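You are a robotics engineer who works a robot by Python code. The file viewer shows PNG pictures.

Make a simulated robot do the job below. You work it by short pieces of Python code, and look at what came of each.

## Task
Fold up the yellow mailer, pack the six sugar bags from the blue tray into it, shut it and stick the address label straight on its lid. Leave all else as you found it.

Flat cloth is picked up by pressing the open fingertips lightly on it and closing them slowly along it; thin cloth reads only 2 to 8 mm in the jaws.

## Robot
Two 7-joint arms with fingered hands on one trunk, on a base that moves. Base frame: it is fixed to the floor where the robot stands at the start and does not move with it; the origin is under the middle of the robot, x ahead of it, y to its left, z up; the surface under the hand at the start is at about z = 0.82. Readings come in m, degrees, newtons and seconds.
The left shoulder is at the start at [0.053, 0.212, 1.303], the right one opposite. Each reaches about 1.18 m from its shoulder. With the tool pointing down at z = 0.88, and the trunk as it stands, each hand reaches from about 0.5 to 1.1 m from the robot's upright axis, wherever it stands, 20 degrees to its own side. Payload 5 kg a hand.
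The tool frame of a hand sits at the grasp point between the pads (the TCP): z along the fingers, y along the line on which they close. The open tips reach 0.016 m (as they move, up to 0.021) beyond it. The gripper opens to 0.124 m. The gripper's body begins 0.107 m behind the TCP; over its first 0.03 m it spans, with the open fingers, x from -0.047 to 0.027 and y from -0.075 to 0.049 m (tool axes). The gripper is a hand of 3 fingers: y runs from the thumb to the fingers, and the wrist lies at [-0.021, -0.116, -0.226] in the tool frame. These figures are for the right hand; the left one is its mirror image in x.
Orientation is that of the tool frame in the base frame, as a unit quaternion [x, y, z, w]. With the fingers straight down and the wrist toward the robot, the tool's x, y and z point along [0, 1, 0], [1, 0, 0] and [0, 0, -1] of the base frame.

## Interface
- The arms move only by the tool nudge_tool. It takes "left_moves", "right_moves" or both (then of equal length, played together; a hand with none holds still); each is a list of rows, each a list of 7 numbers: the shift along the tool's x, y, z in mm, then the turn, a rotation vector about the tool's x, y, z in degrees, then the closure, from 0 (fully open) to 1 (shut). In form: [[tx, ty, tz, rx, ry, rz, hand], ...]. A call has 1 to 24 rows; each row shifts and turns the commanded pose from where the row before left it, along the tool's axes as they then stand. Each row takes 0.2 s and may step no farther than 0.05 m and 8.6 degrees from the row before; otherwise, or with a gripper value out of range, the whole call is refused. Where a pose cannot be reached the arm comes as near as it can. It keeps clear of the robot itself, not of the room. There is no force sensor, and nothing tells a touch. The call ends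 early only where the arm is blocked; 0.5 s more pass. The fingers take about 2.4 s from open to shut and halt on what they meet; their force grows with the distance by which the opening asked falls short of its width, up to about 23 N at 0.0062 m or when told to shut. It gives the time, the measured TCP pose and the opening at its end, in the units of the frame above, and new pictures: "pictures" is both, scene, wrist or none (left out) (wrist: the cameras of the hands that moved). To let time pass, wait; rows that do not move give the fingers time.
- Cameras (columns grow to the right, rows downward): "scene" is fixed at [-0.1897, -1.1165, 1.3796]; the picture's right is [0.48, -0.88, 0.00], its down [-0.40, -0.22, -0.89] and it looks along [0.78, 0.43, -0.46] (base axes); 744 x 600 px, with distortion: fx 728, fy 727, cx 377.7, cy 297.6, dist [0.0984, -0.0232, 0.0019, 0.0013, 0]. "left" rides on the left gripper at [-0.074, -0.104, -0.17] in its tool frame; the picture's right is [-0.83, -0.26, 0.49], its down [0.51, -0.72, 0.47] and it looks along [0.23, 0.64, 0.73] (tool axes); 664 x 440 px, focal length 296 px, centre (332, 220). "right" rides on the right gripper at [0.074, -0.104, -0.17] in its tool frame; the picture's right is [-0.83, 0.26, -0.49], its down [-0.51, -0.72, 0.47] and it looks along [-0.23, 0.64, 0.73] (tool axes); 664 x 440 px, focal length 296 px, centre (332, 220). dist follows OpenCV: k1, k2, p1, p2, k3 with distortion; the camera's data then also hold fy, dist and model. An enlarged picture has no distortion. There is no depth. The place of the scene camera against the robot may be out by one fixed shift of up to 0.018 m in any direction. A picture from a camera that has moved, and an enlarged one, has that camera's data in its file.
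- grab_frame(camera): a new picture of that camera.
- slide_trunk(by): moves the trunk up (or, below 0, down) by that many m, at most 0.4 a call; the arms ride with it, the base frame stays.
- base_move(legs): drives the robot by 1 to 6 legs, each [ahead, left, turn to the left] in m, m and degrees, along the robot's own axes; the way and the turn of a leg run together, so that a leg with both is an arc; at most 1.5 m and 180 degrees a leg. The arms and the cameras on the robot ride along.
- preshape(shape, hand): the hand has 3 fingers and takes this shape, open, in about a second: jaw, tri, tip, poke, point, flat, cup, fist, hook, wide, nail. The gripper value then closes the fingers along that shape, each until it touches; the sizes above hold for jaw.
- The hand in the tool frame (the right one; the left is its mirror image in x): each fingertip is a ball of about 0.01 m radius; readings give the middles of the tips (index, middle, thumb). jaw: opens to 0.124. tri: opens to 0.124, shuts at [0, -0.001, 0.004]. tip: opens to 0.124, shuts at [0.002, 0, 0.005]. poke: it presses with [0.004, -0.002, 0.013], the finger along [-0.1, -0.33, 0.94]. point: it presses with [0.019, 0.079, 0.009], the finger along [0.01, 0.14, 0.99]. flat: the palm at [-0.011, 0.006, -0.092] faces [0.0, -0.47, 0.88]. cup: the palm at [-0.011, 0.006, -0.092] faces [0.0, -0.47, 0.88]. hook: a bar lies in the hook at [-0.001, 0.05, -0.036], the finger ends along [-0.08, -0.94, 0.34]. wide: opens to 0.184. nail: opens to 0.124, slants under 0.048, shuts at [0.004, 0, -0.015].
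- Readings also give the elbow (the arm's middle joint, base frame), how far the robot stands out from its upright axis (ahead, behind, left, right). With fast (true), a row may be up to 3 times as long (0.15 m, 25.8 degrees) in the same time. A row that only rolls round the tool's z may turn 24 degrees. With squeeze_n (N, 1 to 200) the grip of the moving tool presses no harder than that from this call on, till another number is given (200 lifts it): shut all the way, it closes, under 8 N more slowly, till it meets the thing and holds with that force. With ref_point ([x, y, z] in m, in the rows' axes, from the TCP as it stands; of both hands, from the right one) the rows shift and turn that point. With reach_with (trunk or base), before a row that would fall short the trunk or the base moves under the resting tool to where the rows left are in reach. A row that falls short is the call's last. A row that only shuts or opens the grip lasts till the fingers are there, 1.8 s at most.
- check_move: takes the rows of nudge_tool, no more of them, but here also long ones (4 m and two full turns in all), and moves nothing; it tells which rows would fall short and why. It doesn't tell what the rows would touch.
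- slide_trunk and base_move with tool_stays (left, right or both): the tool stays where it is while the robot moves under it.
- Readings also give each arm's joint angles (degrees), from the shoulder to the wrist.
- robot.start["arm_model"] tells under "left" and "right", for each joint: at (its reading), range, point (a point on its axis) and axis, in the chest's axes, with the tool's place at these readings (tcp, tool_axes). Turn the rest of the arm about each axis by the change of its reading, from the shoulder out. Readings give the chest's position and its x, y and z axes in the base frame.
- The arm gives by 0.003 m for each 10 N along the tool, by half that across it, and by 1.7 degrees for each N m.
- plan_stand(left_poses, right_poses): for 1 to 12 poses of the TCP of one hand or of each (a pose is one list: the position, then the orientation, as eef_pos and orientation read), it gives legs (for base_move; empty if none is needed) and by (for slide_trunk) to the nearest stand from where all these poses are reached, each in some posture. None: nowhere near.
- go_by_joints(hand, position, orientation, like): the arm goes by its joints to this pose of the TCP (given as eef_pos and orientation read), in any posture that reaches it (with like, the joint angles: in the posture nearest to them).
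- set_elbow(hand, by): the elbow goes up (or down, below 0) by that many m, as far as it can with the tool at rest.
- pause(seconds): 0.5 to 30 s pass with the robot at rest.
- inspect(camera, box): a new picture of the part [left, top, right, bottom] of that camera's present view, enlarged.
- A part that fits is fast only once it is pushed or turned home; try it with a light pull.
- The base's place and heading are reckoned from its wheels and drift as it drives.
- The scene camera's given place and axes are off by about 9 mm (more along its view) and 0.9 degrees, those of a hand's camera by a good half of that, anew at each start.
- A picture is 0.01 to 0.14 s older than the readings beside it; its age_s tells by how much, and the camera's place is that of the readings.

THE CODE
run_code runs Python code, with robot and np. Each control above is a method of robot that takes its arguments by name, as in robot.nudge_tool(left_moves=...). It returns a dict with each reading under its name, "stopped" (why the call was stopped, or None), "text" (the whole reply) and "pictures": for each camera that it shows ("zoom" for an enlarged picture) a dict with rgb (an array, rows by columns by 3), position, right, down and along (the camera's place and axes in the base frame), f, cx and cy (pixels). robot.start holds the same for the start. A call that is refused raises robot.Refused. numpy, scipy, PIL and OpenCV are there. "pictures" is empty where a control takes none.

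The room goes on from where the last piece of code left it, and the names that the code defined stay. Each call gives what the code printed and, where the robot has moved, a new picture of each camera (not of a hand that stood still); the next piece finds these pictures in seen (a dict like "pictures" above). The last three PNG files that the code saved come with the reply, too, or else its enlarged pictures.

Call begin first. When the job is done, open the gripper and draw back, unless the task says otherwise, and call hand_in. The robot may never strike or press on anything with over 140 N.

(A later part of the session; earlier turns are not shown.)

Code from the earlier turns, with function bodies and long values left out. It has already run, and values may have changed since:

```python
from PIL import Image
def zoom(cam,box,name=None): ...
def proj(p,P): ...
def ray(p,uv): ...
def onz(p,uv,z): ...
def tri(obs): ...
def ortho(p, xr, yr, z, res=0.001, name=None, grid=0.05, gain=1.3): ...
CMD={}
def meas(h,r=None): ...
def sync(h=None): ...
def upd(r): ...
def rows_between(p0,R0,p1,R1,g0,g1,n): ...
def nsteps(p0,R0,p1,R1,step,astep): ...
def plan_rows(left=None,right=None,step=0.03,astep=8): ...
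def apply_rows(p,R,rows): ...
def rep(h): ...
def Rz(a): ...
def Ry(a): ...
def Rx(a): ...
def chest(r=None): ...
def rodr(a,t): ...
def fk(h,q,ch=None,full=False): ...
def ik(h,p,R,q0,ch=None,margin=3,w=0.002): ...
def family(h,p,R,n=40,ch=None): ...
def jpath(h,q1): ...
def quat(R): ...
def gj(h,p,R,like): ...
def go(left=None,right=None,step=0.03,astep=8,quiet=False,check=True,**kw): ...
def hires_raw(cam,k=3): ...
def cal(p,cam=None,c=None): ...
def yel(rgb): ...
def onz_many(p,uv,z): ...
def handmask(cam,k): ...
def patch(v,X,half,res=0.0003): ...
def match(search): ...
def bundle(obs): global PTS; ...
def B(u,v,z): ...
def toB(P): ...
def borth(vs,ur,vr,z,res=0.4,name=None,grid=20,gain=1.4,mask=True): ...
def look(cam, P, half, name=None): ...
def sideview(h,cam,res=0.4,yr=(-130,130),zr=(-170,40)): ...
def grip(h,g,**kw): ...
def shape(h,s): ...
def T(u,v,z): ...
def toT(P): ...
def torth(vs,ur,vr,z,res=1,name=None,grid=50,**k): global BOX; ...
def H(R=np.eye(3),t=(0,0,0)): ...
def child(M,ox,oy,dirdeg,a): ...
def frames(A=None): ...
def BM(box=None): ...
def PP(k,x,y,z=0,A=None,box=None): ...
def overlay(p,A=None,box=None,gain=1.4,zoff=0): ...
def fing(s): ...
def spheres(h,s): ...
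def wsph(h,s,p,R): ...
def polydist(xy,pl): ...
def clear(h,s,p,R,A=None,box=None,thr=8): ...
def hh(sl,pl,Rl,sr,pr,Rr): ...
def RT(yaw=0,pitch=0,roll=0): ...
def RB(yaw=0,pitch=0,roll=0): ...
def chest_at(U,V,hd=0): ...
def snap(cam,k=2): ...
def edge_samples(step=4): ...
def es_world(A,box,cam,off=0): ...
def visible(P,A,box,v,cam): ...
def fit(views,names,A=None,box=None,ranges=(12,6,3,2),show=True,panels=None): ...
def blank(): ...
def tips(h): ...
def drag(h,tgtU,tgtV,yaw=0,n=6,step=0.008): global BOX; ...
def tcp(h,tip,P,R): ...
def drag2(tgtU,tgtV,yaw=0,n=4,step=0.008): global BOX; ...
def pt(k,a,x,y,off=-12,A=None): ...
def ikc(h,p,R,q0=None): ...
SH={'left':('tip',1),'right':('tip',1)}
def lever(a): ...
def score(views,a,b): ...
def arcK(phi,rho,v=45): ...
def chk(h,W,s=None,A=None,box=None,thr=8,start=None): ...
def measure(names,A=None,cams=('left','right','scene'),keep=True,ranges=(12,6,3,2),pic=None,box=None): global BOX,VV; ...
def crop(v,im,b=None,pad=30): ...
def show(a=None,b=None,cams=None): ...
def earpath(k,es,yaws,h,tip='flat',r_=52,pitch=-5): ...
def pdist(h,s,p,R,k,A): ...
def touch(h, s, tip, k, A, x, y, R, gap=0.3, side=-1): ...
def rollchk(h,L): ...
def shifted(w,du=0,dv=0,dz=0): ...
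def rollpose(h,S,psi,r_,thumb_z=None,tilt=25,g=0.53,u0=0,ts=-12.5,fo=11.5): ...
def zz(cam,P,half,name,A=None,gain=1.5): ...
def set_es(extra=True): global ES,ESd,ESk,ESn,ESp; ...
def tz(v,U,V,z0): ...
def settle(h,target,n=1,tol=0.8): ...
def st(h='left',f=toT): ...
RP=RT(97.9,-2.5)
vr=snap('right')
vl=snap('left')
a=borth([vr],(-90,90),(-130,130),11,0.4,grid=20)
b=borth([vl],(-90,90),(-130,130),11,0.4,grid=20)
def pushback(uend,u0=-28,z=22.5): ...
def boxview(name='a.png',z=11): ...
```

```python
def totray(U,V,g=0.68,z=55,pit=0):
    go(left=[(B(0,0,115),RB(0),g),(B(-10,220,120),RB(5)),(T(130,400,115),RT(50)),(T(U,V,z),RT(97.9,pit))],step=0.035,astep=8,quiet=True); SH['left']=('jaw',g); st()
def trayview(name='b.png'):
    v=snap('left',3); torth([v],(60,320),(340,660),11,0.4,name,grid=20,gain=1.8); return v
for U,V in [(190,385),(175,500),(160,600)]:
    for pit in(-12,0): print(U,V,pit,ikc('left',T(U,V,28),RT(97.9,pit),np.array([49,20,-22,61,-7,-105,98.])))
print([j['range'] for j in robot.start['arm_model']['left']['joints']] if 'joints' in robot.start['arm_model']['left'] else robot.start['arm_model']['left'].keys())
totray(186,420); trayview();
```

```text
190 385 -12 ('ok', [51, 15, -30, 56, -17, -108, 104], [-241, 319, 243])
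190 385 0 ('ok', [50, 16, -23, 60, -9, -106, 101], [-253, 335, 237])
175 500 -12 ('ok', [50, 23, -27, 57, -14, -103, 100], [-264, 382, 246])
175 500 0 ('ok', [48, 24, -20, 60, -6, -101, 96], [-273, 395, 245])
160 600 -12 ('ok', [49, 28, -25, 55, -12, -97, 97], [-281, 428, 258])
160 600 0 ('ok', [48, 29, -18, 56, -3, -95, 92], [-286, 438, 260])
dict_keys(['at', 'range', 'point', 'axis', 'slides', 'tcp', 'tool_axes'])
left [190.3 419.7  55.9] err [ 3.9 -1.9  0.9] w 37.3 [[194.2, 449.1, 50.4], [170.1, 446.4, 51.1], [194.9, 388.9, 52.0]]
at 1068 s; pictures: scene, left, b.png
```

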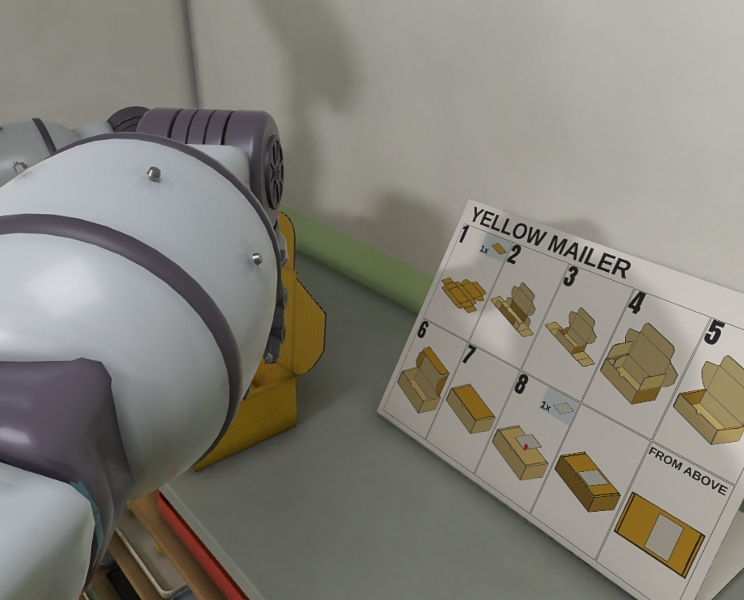

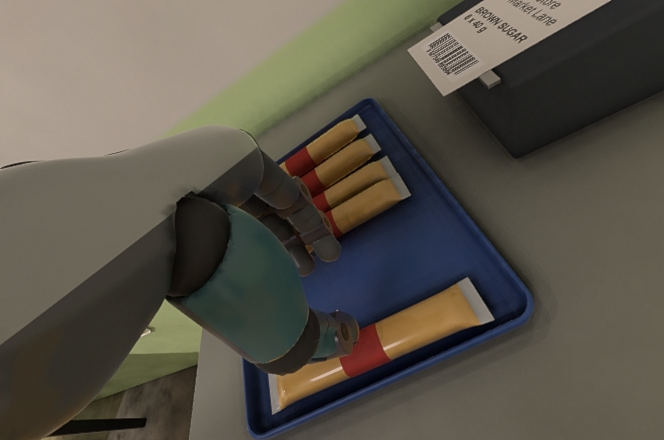

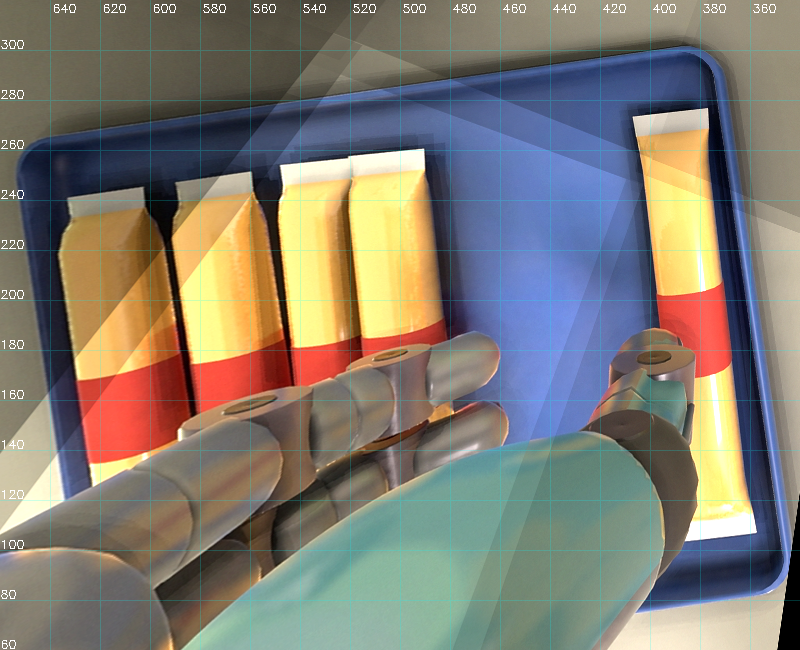

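```python
def ez(h='left'): return (meas(h)[0]-CMD[h][0])[2]*1000
def TB(c,ang,a,n,z):  # along/normal offsets from a bag centre
    r=np.radians(ang); return T(c[0]+a*np.cos(r)-n*np.sin(r),c[1]+a*np.sin(r)+n*np.cos(r),z)
c=(190,382.3); ang=6.5; R=RT(90+ang,0)
go(left=[(TB(c,ang,-2,4,45),R,0.68)],step=0.012,quiet=True); E=meas('left')[0]-CMD['left'][0]; st()
go(left=[(TB(c,ang,1,4,31.5)-E,R)],step=0.004,quiet=True); st()
go(left=[(TB(c,ang,1,33,30)-E,R)],step=0.004,quiet=True); st()
go(left=[(TB(c,ang,1,25,27)-E,R)],step=0.004,quiet=True); st()
trayview();
```

```text
left [190.6 385.7  46.6] err [ 2.7 -1.5  1.6] w 37.3 [[195.5, 415.0, 41.2], [171.3, 413.0, 41.8], [194.3, 354.8, 42.6]]
left [189.2 387.   31.4] err [ 1.7 -0.4  1.5] w 37.3 [[194.1, 416.3, 25.9], [169.9, 414.4, 26.6], [192.8, 356.2, 27.4]]
left [186.3 414.   29.7] err [ 1.3 -2.2  1.3] w 39.2 [[191.1, 443.3, 24.0], [166.8, 441.3, 24.7], [189.9, 383.1, 26.0]]
left [185.6 408.5  28.8] err [0.8 0.6 3.4] w 37.2 [[190.4, 437.7, 23.1], [166.2, 435.8, 23.7], [187.7, 382.7, 26.0]]
at 1073 s; pictures: scene, left, b.png
```

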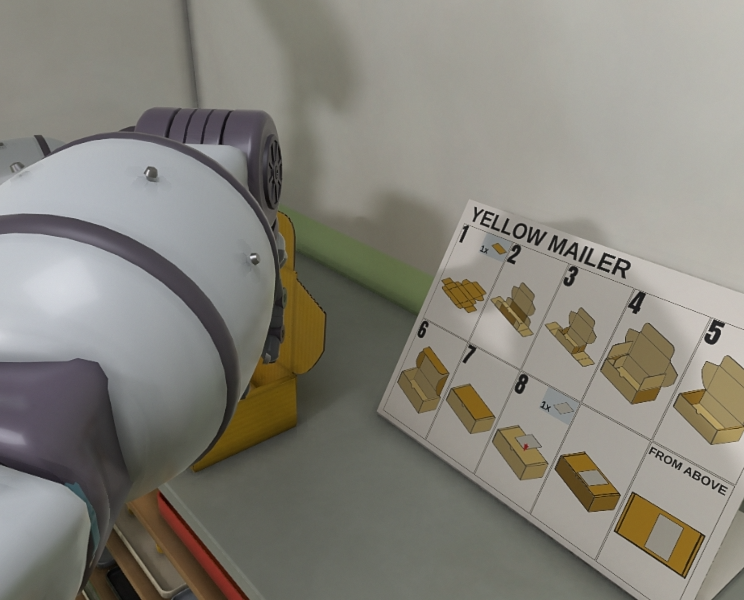

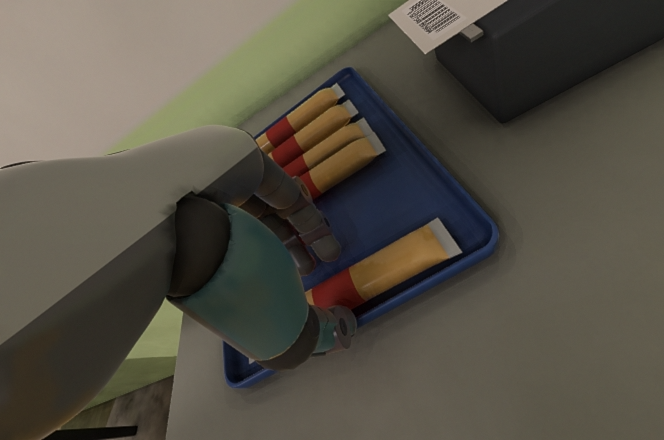

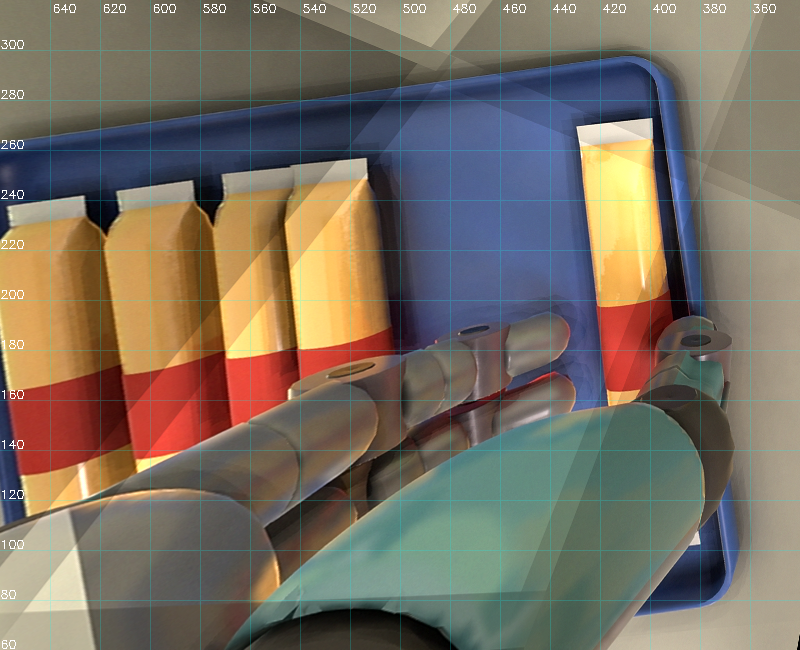

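```python
go(left=[(CMD['left'][0]+[0,0,0.02],None)],step=0.01,quiet=True)
c=(186.5,405.2); ang=6.3; R=RT(90+ang,0)
def down_till(h,zmin,dz=1.0,thr=1.2,f=toT,verbose=True):
    e0=ez(h)
    while f(meas(h)[0])[2]>zmin:
        go(**{h:[(CMD[h][0]-[0,0,dz/1000],None)]},step=0.004,quiet=True)
        if verbose: print('  z %.1f de %.1f'%(f(meas(h)[0])[2],ez(h)-e0),end=';')
        if ez(h)-e0>thr: return True
    return False
go(left=[(TB(c,ang,1,-30,45),R,0.68)],step=0.012,quiet=True); E=meas('left')[0]-CMD['left'][0]; st()
go(left=[(TB(c,ang,4,-32,38)-E,R)],step=0.004,quiet=True); st()
print(down_till('left',30)); st()
look('left',T(*c,12),0.06,'a.png');
```

```text
left [193.3 374.1  47.5] err [ 1.8 -2.2  2.5] w 40.3 [[198.1, 403.4, 41.9], [173.9, 401.4, 42.6], [197.1, 343.1, 44.8]]
left [193.2 374.7  40.8] err [ 1.4 -1.1  5.3] w 40.8 [[198.0, 404.0, 35.5], [173.8, 402.1, 36.0], [197.0, 343.7, 37.8]]
  z 40.8 de 1.0;  z 40.8 de 2.0;True
left [193.5 374.3  40.8] err [ 1.6 -1.6  7.3] w 41.0 [[199.7, 404.6, 36.3], [175.1, 402.9, 35.6], [197.4, 343.3, 37.7]]
at 1077 s; pictures: scene, left, a.png
```

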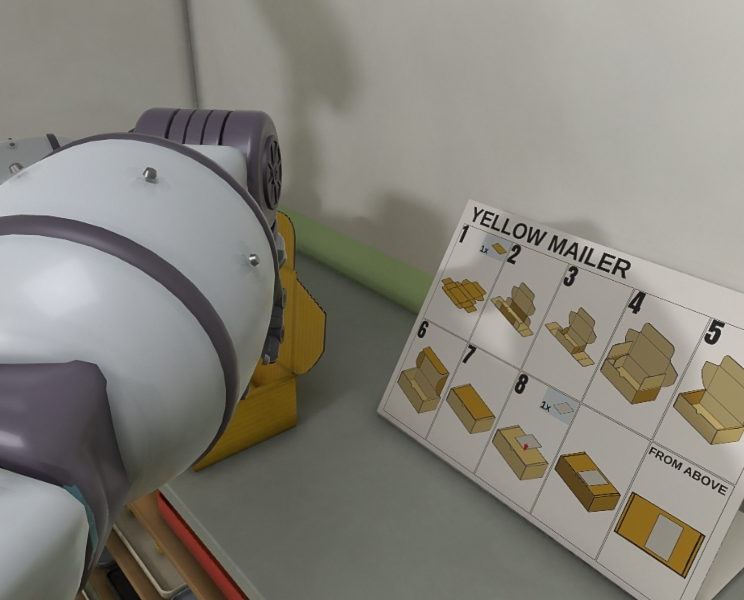

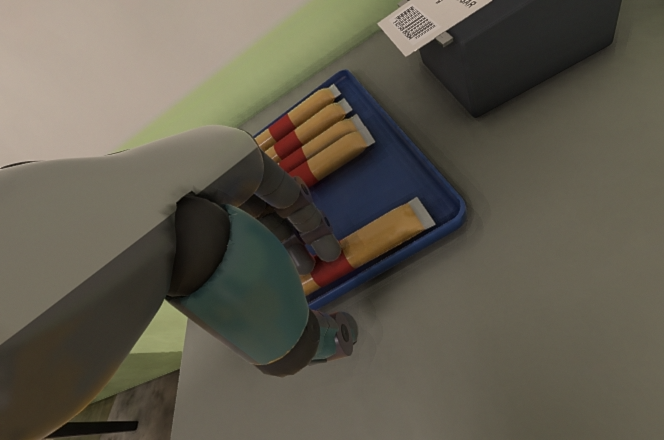

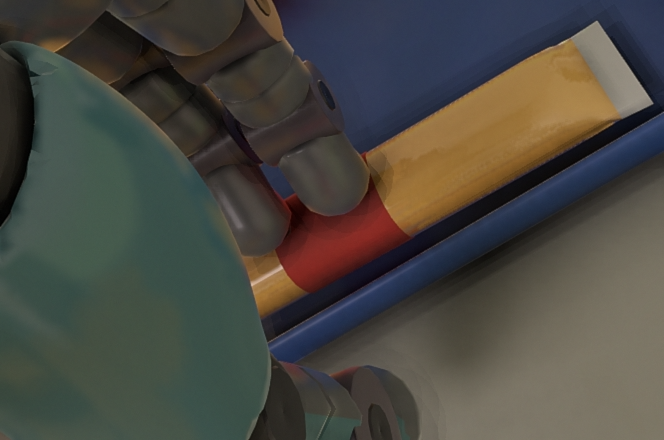

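```python
go(left=[(CMD['left'][0]+[0,0,0.0042],None)],step=0.004,quiet=True); st()
nr=TB(c,ang,0,1,0)-TB(c,ang,0,0,0)
go(left=[(CMD['left'][0]+nr*12,None)],step=0.003,quiet=True); st()
look('left',T(*c,12),0.11,'a.png');
go(left=[(CMD['left'][0]+nr*13,None)],step=0.003,quiet=True); st()
trayview();
```

```text
left [194.4 373.8  42.6] err [ 2.2 -2.4  4.9] w 40.0 [[200.6, 404.1, 37.9], [175.2, 401.0, 37.6], [198.2, 342.8, 39.7]]
left [192.1 387.1  41.9] err [ 1.8 -0.8  4.2] w 40.7 [[197.3, 418.3, 35.4], [173.6, 414.5, 38.1], [195.9, 356.0, 39.1]]
left [190.6 399.4  39.7] err [ 1.5 -1.3  2. ] w 40.8 [[194.9, 428.7, 35.4], [172.8, 428.1, 34.8], [194.4, 368.3, 37.0]]
at 1081 s; pictures: scene, left, a.png, b.png
```

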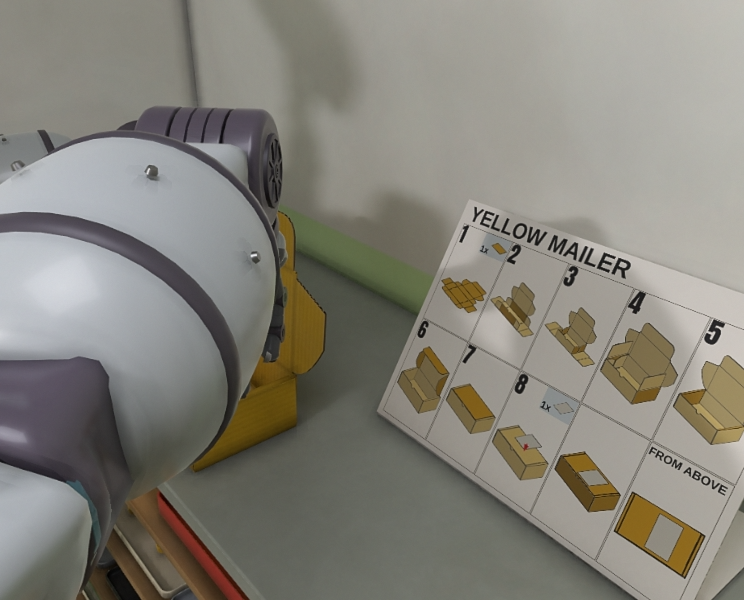

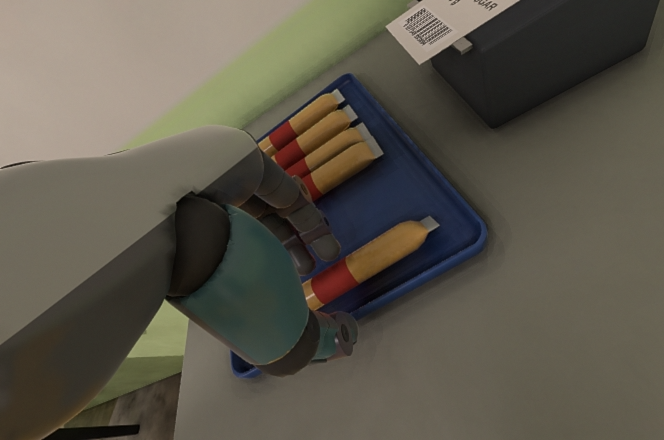

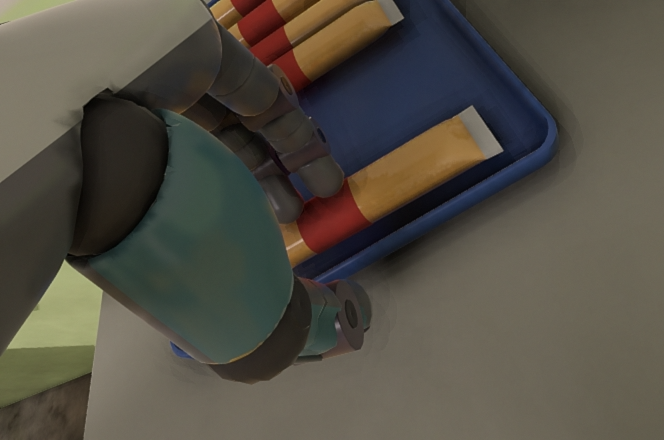

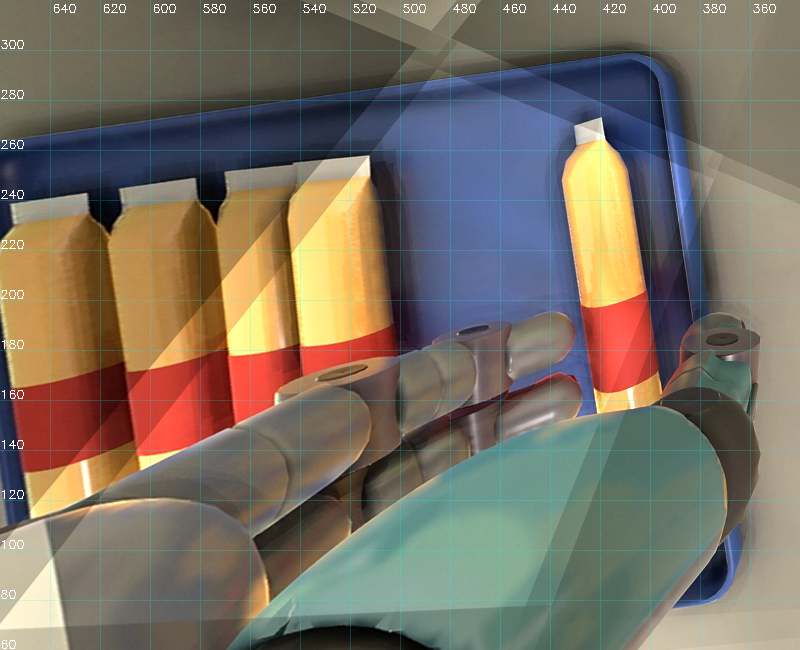

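```python
go(left=[(TB(c,ang,2,5,44)-E,R)],step=0.005,quiet=True); st()
look('left',T(*c,12),0.11,'a.png');
go(left=[(TB(c,ang,2,6,34.5)-E,R)],step=0.004,quiet=True); st()
go(left=[(TB(c,ang,2,22,34)-E,R)],step=0.003,quiet=True); st()
trayview();
```

```text
left [188.1 410.3  43.1] err [ 1.9 -2.4  1.6] w 40.8 [[192.4, 439.6, 38.8], [170.3, 439.0, 38.2], [191.9, 379.2, 40.4]]
left [187.6 412.6  33.1] err [ 2.1 -1.   1.1] w 40.8 [[191.9, 441.9, 28.8], [169.8, 441.3, 28.2], [191.3, 381.5, 30.4]]
left [187.4 429.4  31.8] err [ 3.9 -0.7  0.3] w 40.8 [[191.7, 458.7, 27.5], [169.6, 458.1, 26.9], [191.1, 398.3, 29.1]]
at 1085 s; pictures: scene, left, a.png, b.png
```

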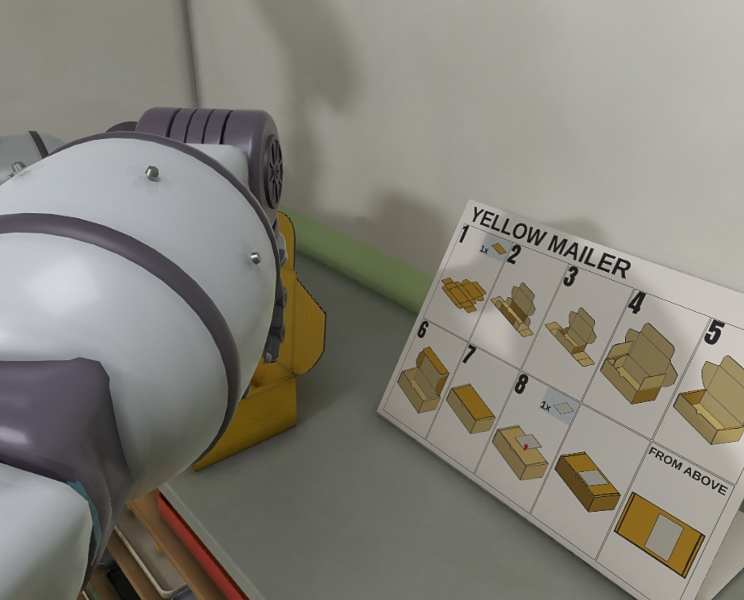

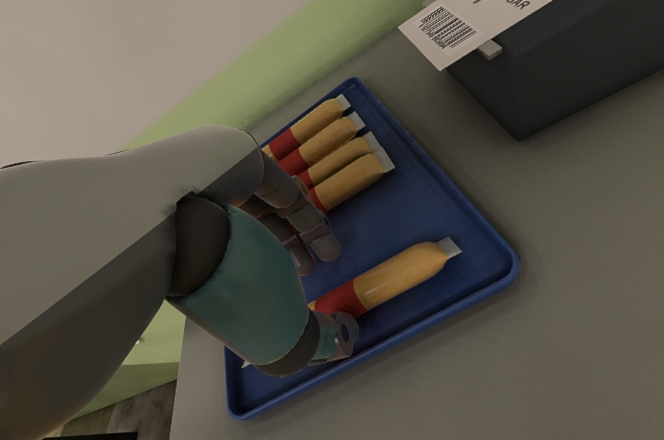

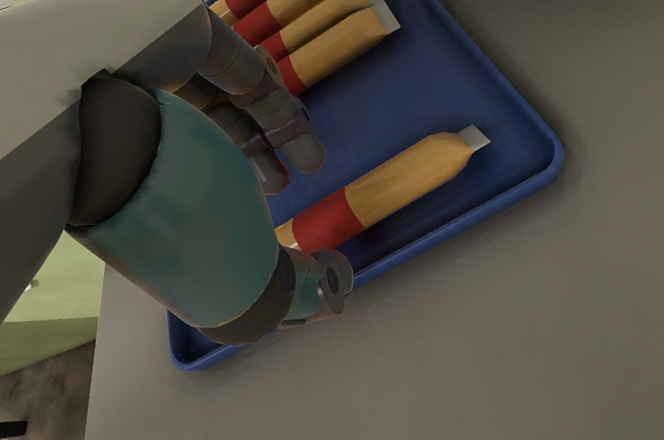

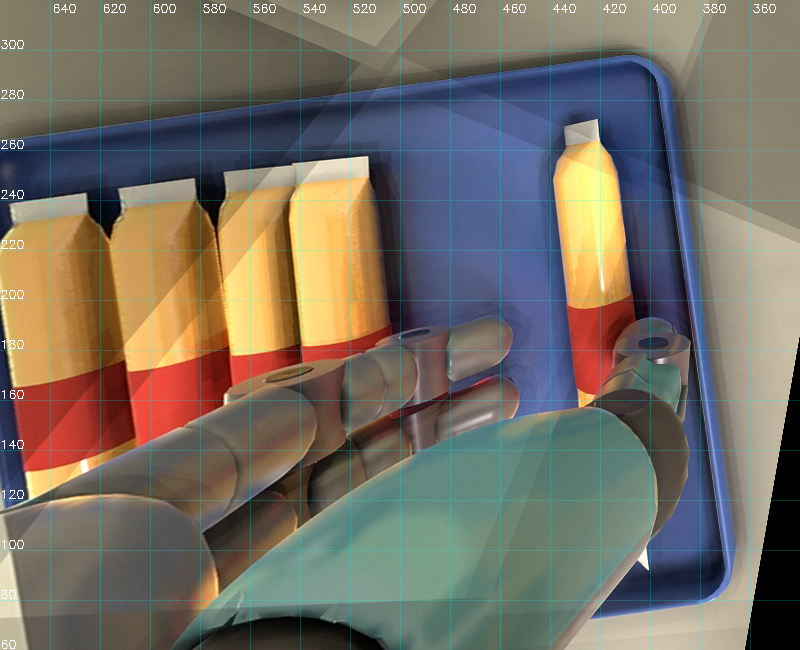

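```python
E=np.array([0.0025,-0.0015,0.0012])
go(left=[(TB(c,ang,1,30,31)-E,R,0.70),(TB(c,ang,1,37,26)-E,R,0.72)],step=0.003,quiet=True); st()
go(left=[(TB(c,ang,1,34,20.5)-E,R)],step=0.003,quiet=True); st()
look('left',meas('left')[0],0.11,'a.png');
```

```text
left [182.2 441.4  25. ] err [ 1.1 -1.6  0.2] w 35.5 [[188.1, 468.9, 19.8], [164.9, 466.8, 20.2], [185.3, 414.1, 22.4]]
left [182.  438.7  20.8] err [ 0.7 -1.2  1.5] w 35.7 [[188.0, 466.1, 15.6], [164.8, 464.0, 16.0], [185.2, 411.3, 18.2]]
at 1087 s; pictures: scene, left, a.png
```

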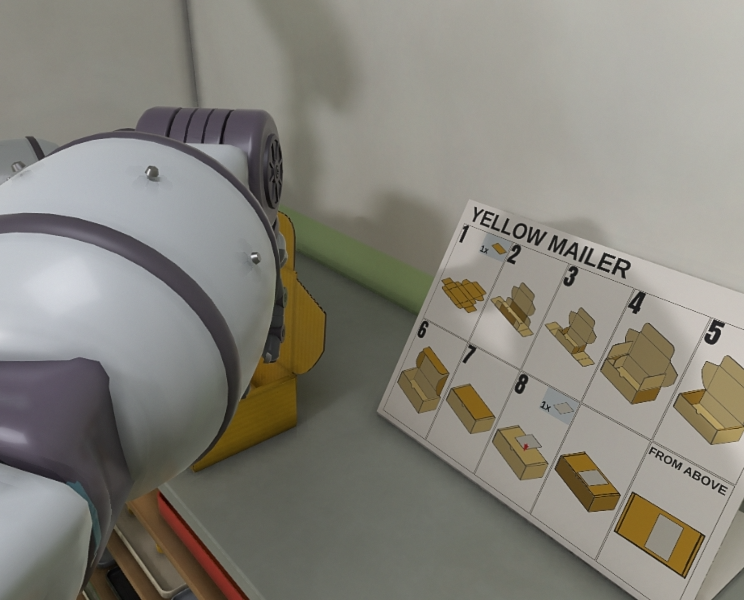

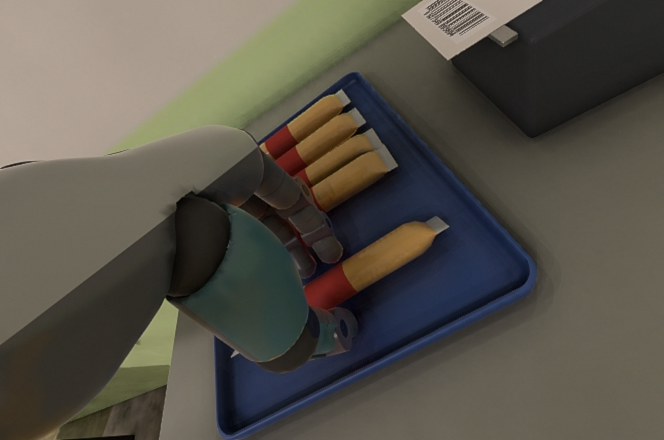

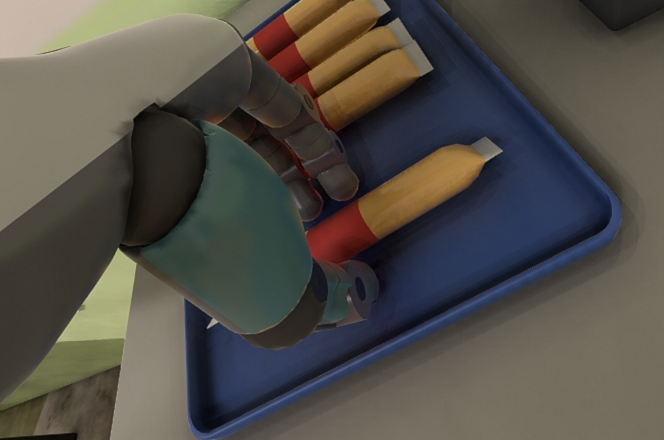

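```python
def grab(name='a.png',sq=10):
    grip('left',1.0,squeeze_n=sq); upd(robot.pause(seconds=0.6)); st()
    ims=[look('left',meas('left')[0]-[0,0,0.008],0.09)['rgb']]
    go(left=[(CMD['left'][0]+[0,0,0.016],None)],step=0.004,quiet=True); upd(robot.pause(seconds=1.5)); st()
    ims.append(look('left',meas('left')[0]-[0,0,0.008],0.09)['rgb'])
    Image.fromarray(np.clip(np.hstack(ims)*1.5,0,255).astype(np.uint8)).save(name)
go(left=[(CMD['left'][0]-[0,0,0.0008],None)],quiet=True)
grab()
```

```text
left [182.6 436.9  20.3] err [ 0.6 -3.1  1.8] w 22.3 [[189.0, 457.0, 16.4], [164.7, 454.0, 15.8], [185.0, 415.3, 17.6]]
left [183.  438.5  35.3] err [ 1.6 -1.7  0.8] w 21.6 [[189.4, 458.7, 31.4], [165.4, 454.8, 30.0], [185.4, 417.0, 32.6]]
at 1092 s; pictures: scene, left, a.png
```

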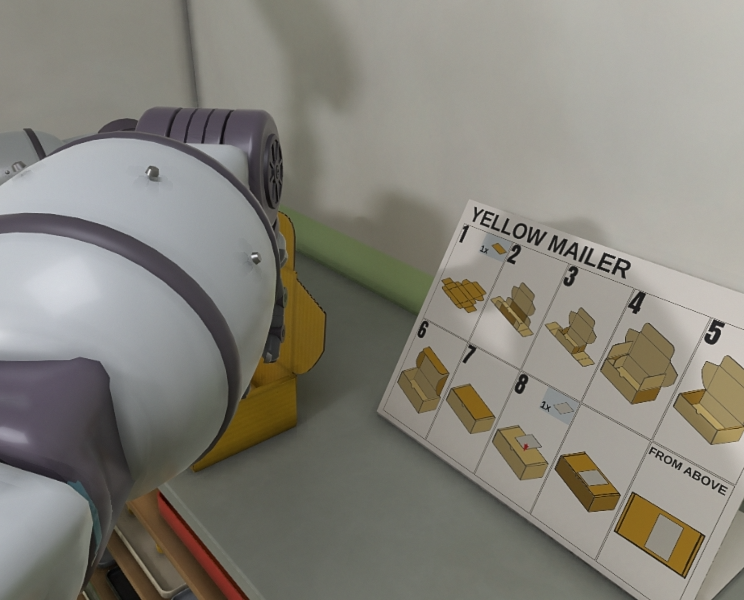

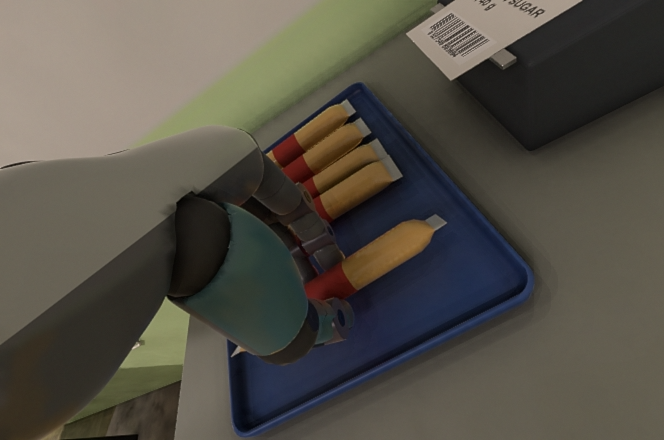

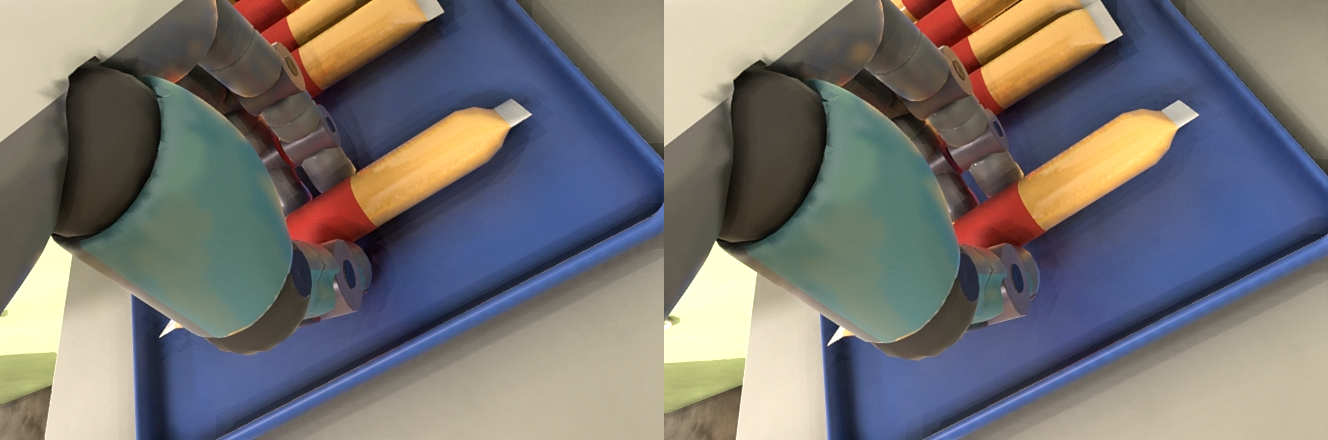

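```python
def tobox(yaw=0):
    p=toT(CMD['left'][0]); SH['left']=('jaw',0.82)
    W=[(T(p[0],p[1],65),None),(T(130,min(p[1],430),120),RT(50)),(B(-10,220,120),RB(5)),(B(0,0,112),RB(yaw,-5))]
    go(left=W,step=0.02,astep=5,quiet=True); st('left',toB)
for z in(33,42):
  for pit in (-30,-25,-20,-10,0,10):
    ok=[u for u in range(-50,60,2) if not {k:v for k,v in clear('left',('jaw',0.76),B(u,0,z),RB(0,pit),thr=4).items() if k not in('B','table')}]
    print(z,pit,(ok[0],ok[-1]) if ok else None,end=' | ')
print()
tobox(-2)
vr=snap('right'); vl=snap('left')
z0=toB(meas('left')[0])[2]-7
a=borth([vr],(-90,90),(-130,130),z0,0.4,grid=20); b=borth([vl],(-90,90),(-130,130),z0,0.4,grid=20)
Image.fromarray(np.hstack([a,b])).save('a.png')
```

```text
33 -30 (26, 28) | 33 -25 (18, 26) | 33 -20 (12, 22) | 33 -10 (-2, 12) | 33 0 (-14, 4) | 33 10 (-22, -2) | 42 -30 (20, 30) | 42 -25 (14, 28) | 42 -20 (8, 24) | 42 -10 (-8, 14) | 42 0 (-18, 6) | 42 10 (-24, -2) | 
left [ -0.8  -0.4 113.2] err [-0.9 -0.   1.2] w 19.9 [[18.2, -9.5, 109.6], [16.7, 13.2, 110.6], [-22.4, 1.0, 107.4]]
at 1099 s; pictures: scene, left, a.png
```

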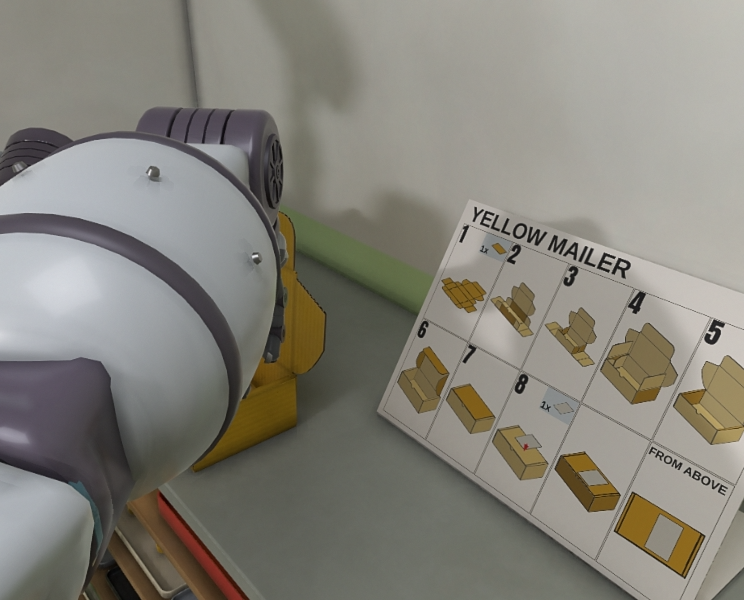

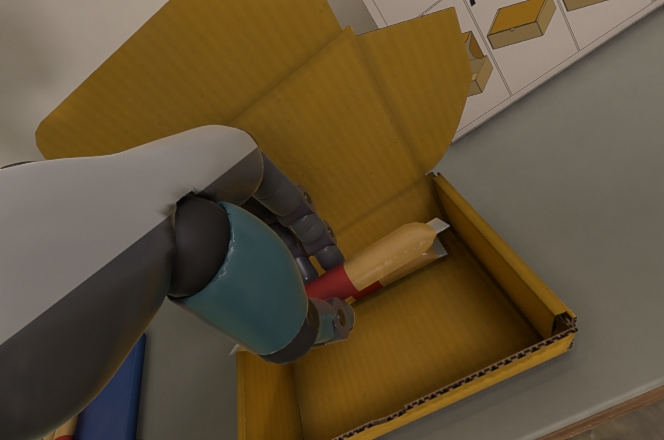

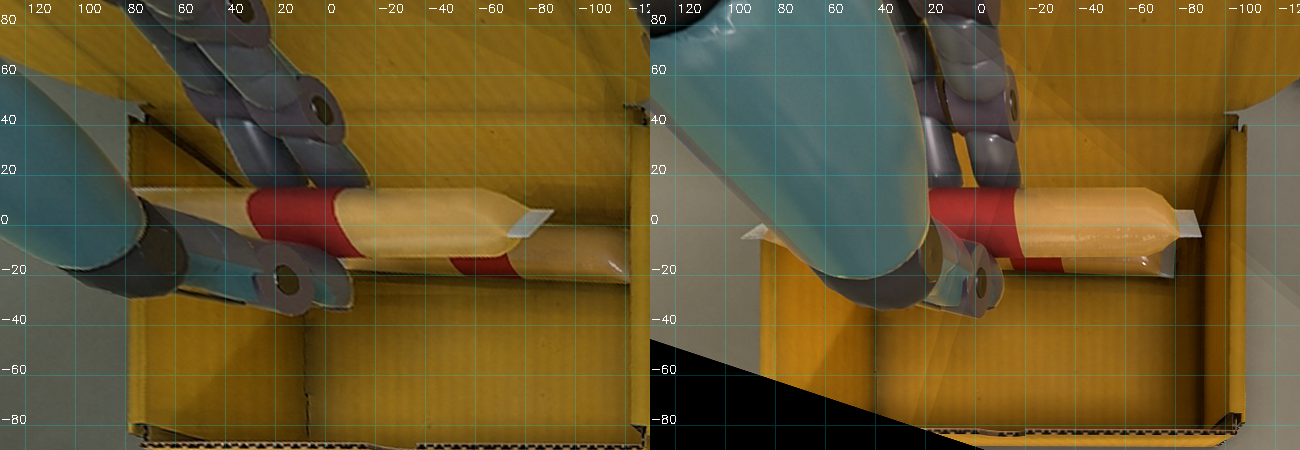

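```python
def place(u,z,pit,yaw=0,v=0,g=0.76):
    R=RB(yaw,pit)
    chk('left',[(B(u-4,v,z+35),R),(B(u,v,z),R)],thr=5)
    go(left=[(B(u-4,v,z+35),R)],step=0.015,astep=4,quiet=True); e0=ez()
    go(left=[(B(u,v,z+8),R)],step=0.008,quiet=True); st('left',toB)
    for zz_ in (z+5,z+2,z-1.5):
        if ez()-e0>2.2: break
        go(left=[(B(u,v,zz_),R)],step=0.004,quiet=True)
    st('left',toB)
    grip('left',g,squeeze_n=200); upd(robot.pause(seconds=0.5))
    go(left=[(B(u-3,v,z+28),R),(B(0,0,100),RB(0,-5))],step=0.012,astep=5,quiet=True); boxview(z=14)
place(20,32,-23,-2,-1)
```

```text
0 {} hh 124 ik ok [33, 22, -46, 102, -11, -62, 53] [-374, 370, 158]
1 {} hh 141 ik ok [31, 21, -47, 99, -13, -58, 55] [-381, 364, 152]
left [19.9 -2.7 41.6] err [-0.8 -1.6  1.6] w 19.9 [[39.1, -11.7, 44.2], [37.3, 11.0, 44.3], [1.2, -1.6, 29.4]]
left [20.2 -1.7 31.5] err [-0.1 -0.8  1. ] w 19.4 [[39.4, -10.7, 34.1], [39.0, 11.9, 34.0], [1.5, -0.6, 19.3]]
at 1108 s; pictures: scene, left, a.png
```

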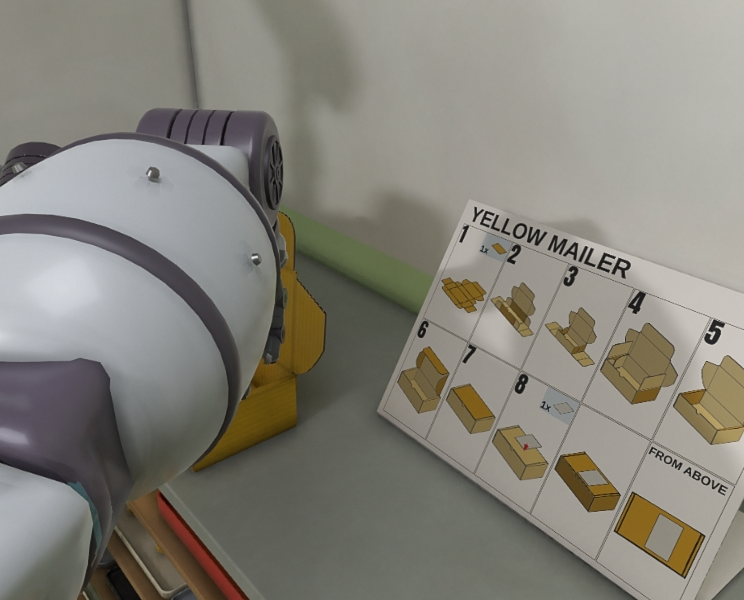

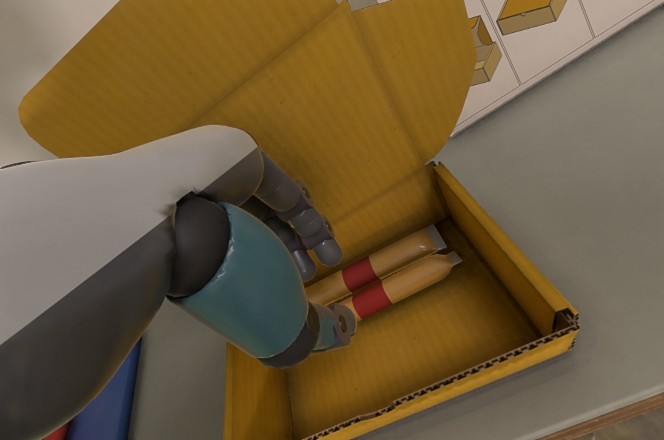

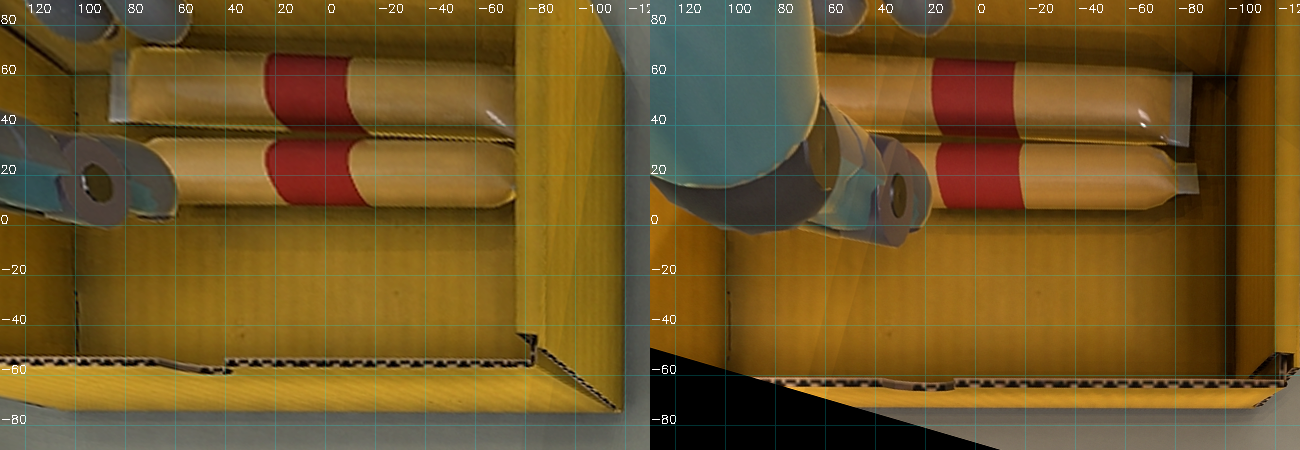

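```python
totray(182,440,g=0.72,z=45)
c=(186.5,380); ang=7.9; R=RT(90+ang,0); E=np.array([0.0015,-0.0015,0.0012])
go(left=[(TB(c,ang,0,58,30)-E,R),(TB(c,ang,0,58,22)-E,R)],step=0.006,quiet=True); st()
go(left=[(TB(c,ang,0,32,22)-E,R)],step=0.004,quiet=True); st()
trayview();
```

```text
left [184.8 438.1  45. ] err [ 1.9 -2.8 -0. ] w 34.5 [[189.6, 465.1, 40.1], [166.4, 462.8, 40.1], [189.2, 409.3, 41.2]]
left [179.3 437.3  21.3] err [ 2.2 -2.   0.5] w 34.5 [[183.9, 465.4, 16.1], [161.0, 462.0, 16.4], [183.6, 408.4, 17.4]]
left [181.1 410.7  21.4] err [ 0.2 -2.   0.6] w 35.7 [[185.6, 438.8, 16.2], [162.8, 435.5, 16.5], [184.4, 384.9, 18.9]]
at 1116 s; pictures: scene, left, b.png
```

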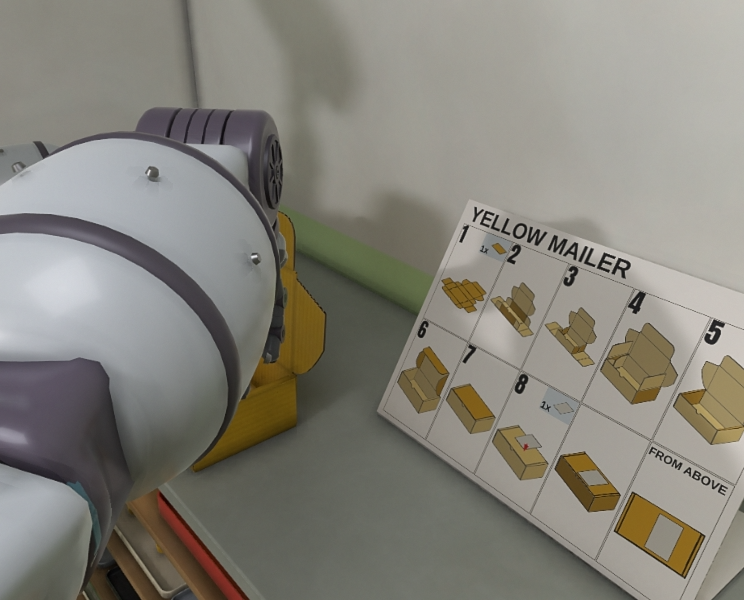

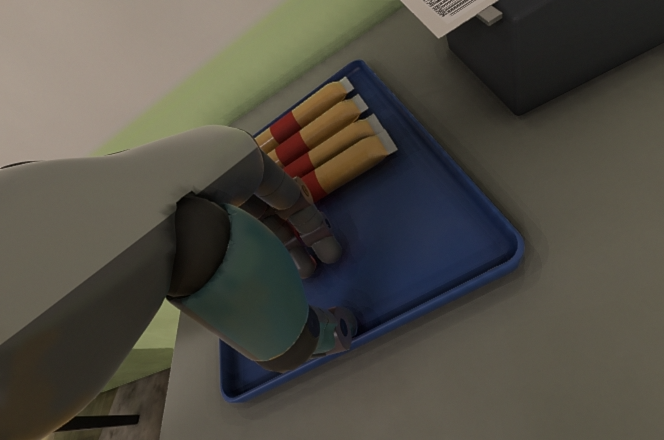

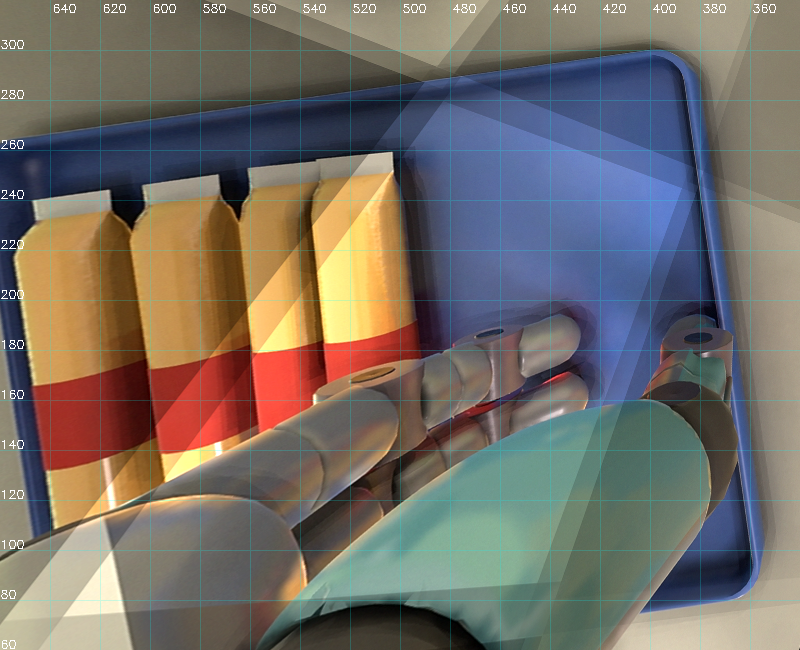

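```python
go(left=[(TB(c,ang,0,21,22)-E,R)],step=0.004,quiet=True); st()
go(left=[(TB(c,ang,0,32,24)-E,R),(TB(c,ang,0,40,48)-E,R)],step=0.008,quiet=True)
c=(174.8,495.3); R=RT(90+ang,-12)
go(left=[(TB(c,ang,2,-14,46)-E,R)],step=0.015,quiet=True); st(); E=meas('left')[0]-CMD['left'][0]
trayview();
```

```text
left [183.3 401.9  20.8] err [ 1.7 -0.3  0. ] w 34.1 [[187.9, 430.0, 15.6], [165.0, 426.7, 15.9], [186.9, 374.0, 17.0]]
left [179.9 482.2  44.9] err [ 2.8 -1.5  0.1] w 35.7 [[184.3, 510.8, 45.4], [161.5, 507.4, 45.6], [183.4, 455.7, 35.5]]
at 1120 s; pictures: scene, left, b.png
```

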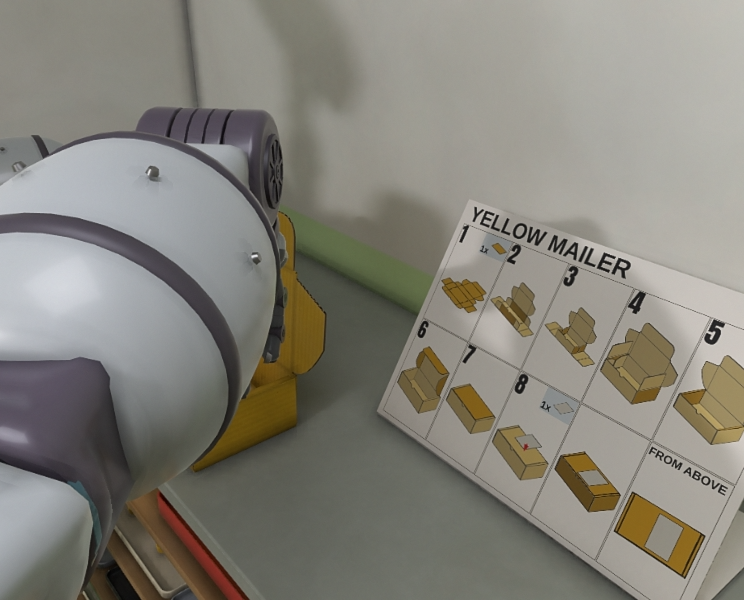

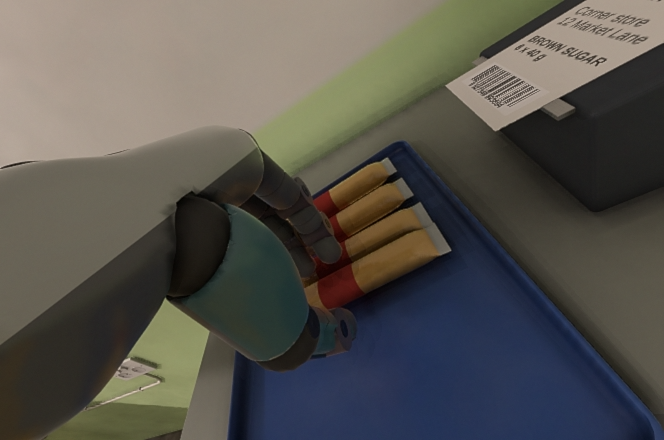

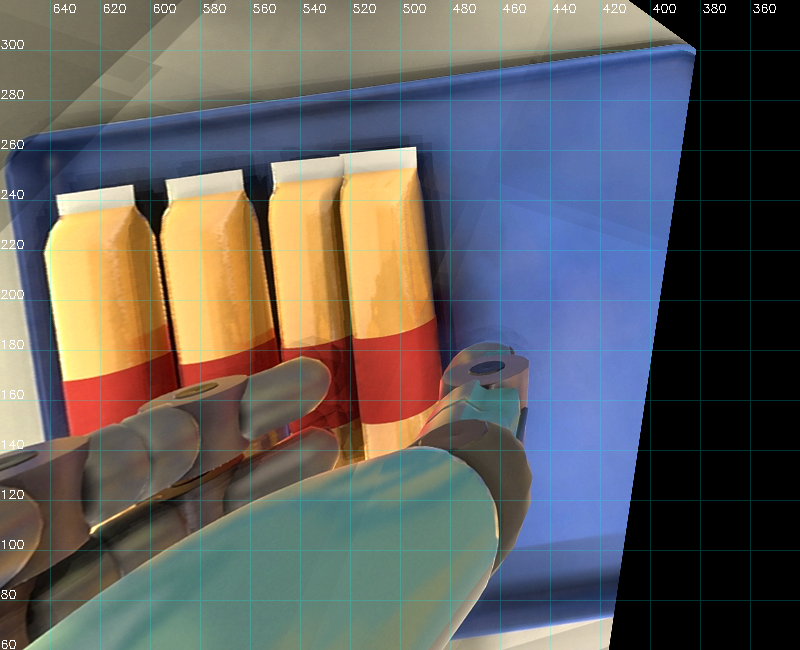

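```python
go(left=[(TB(c,ang,2,-15,36)-E,R)],step=0.005,quiet=True); st()
print(down_till('left',26,thr=0.9)); st()
nr=TB(c,ang,0,1,0)-TB(c,ang,0,0,0)
go(left=[(CMD['left'][0]-nr*14-[0,0,0.001],None)],step=0.003,quiet=True); st()
look('left',meas('left')[0],0.11,'a.png');
```

```text
left [178.3 481.4  35. ] err [ 2.6 -0.7 -0.9] w 35.7 [[182.7, 510.0, 35.5], [159.9, 506.5, 35.8], [181.8, 454.8, 25.5]]
  z 35.2 de 1.2;True
left [177.5 480.8  35.2] err [ 1.6 -0.9  0.3] w 35.7 [[181.9, 509.4, 35.7], [159.0, 505.9, 36.0], [181.0, 454.3, 25.7]]
left [180.6 464.6  33.8] err [ 1.8 -3.5 -0.1] w 35.4 [[185.0, 493.2, 34.3], [162.1, 489.7, 34.6], [184.1, 438.0, 24.3]]
at 1122 s; pictures: scene, left, a.png
```

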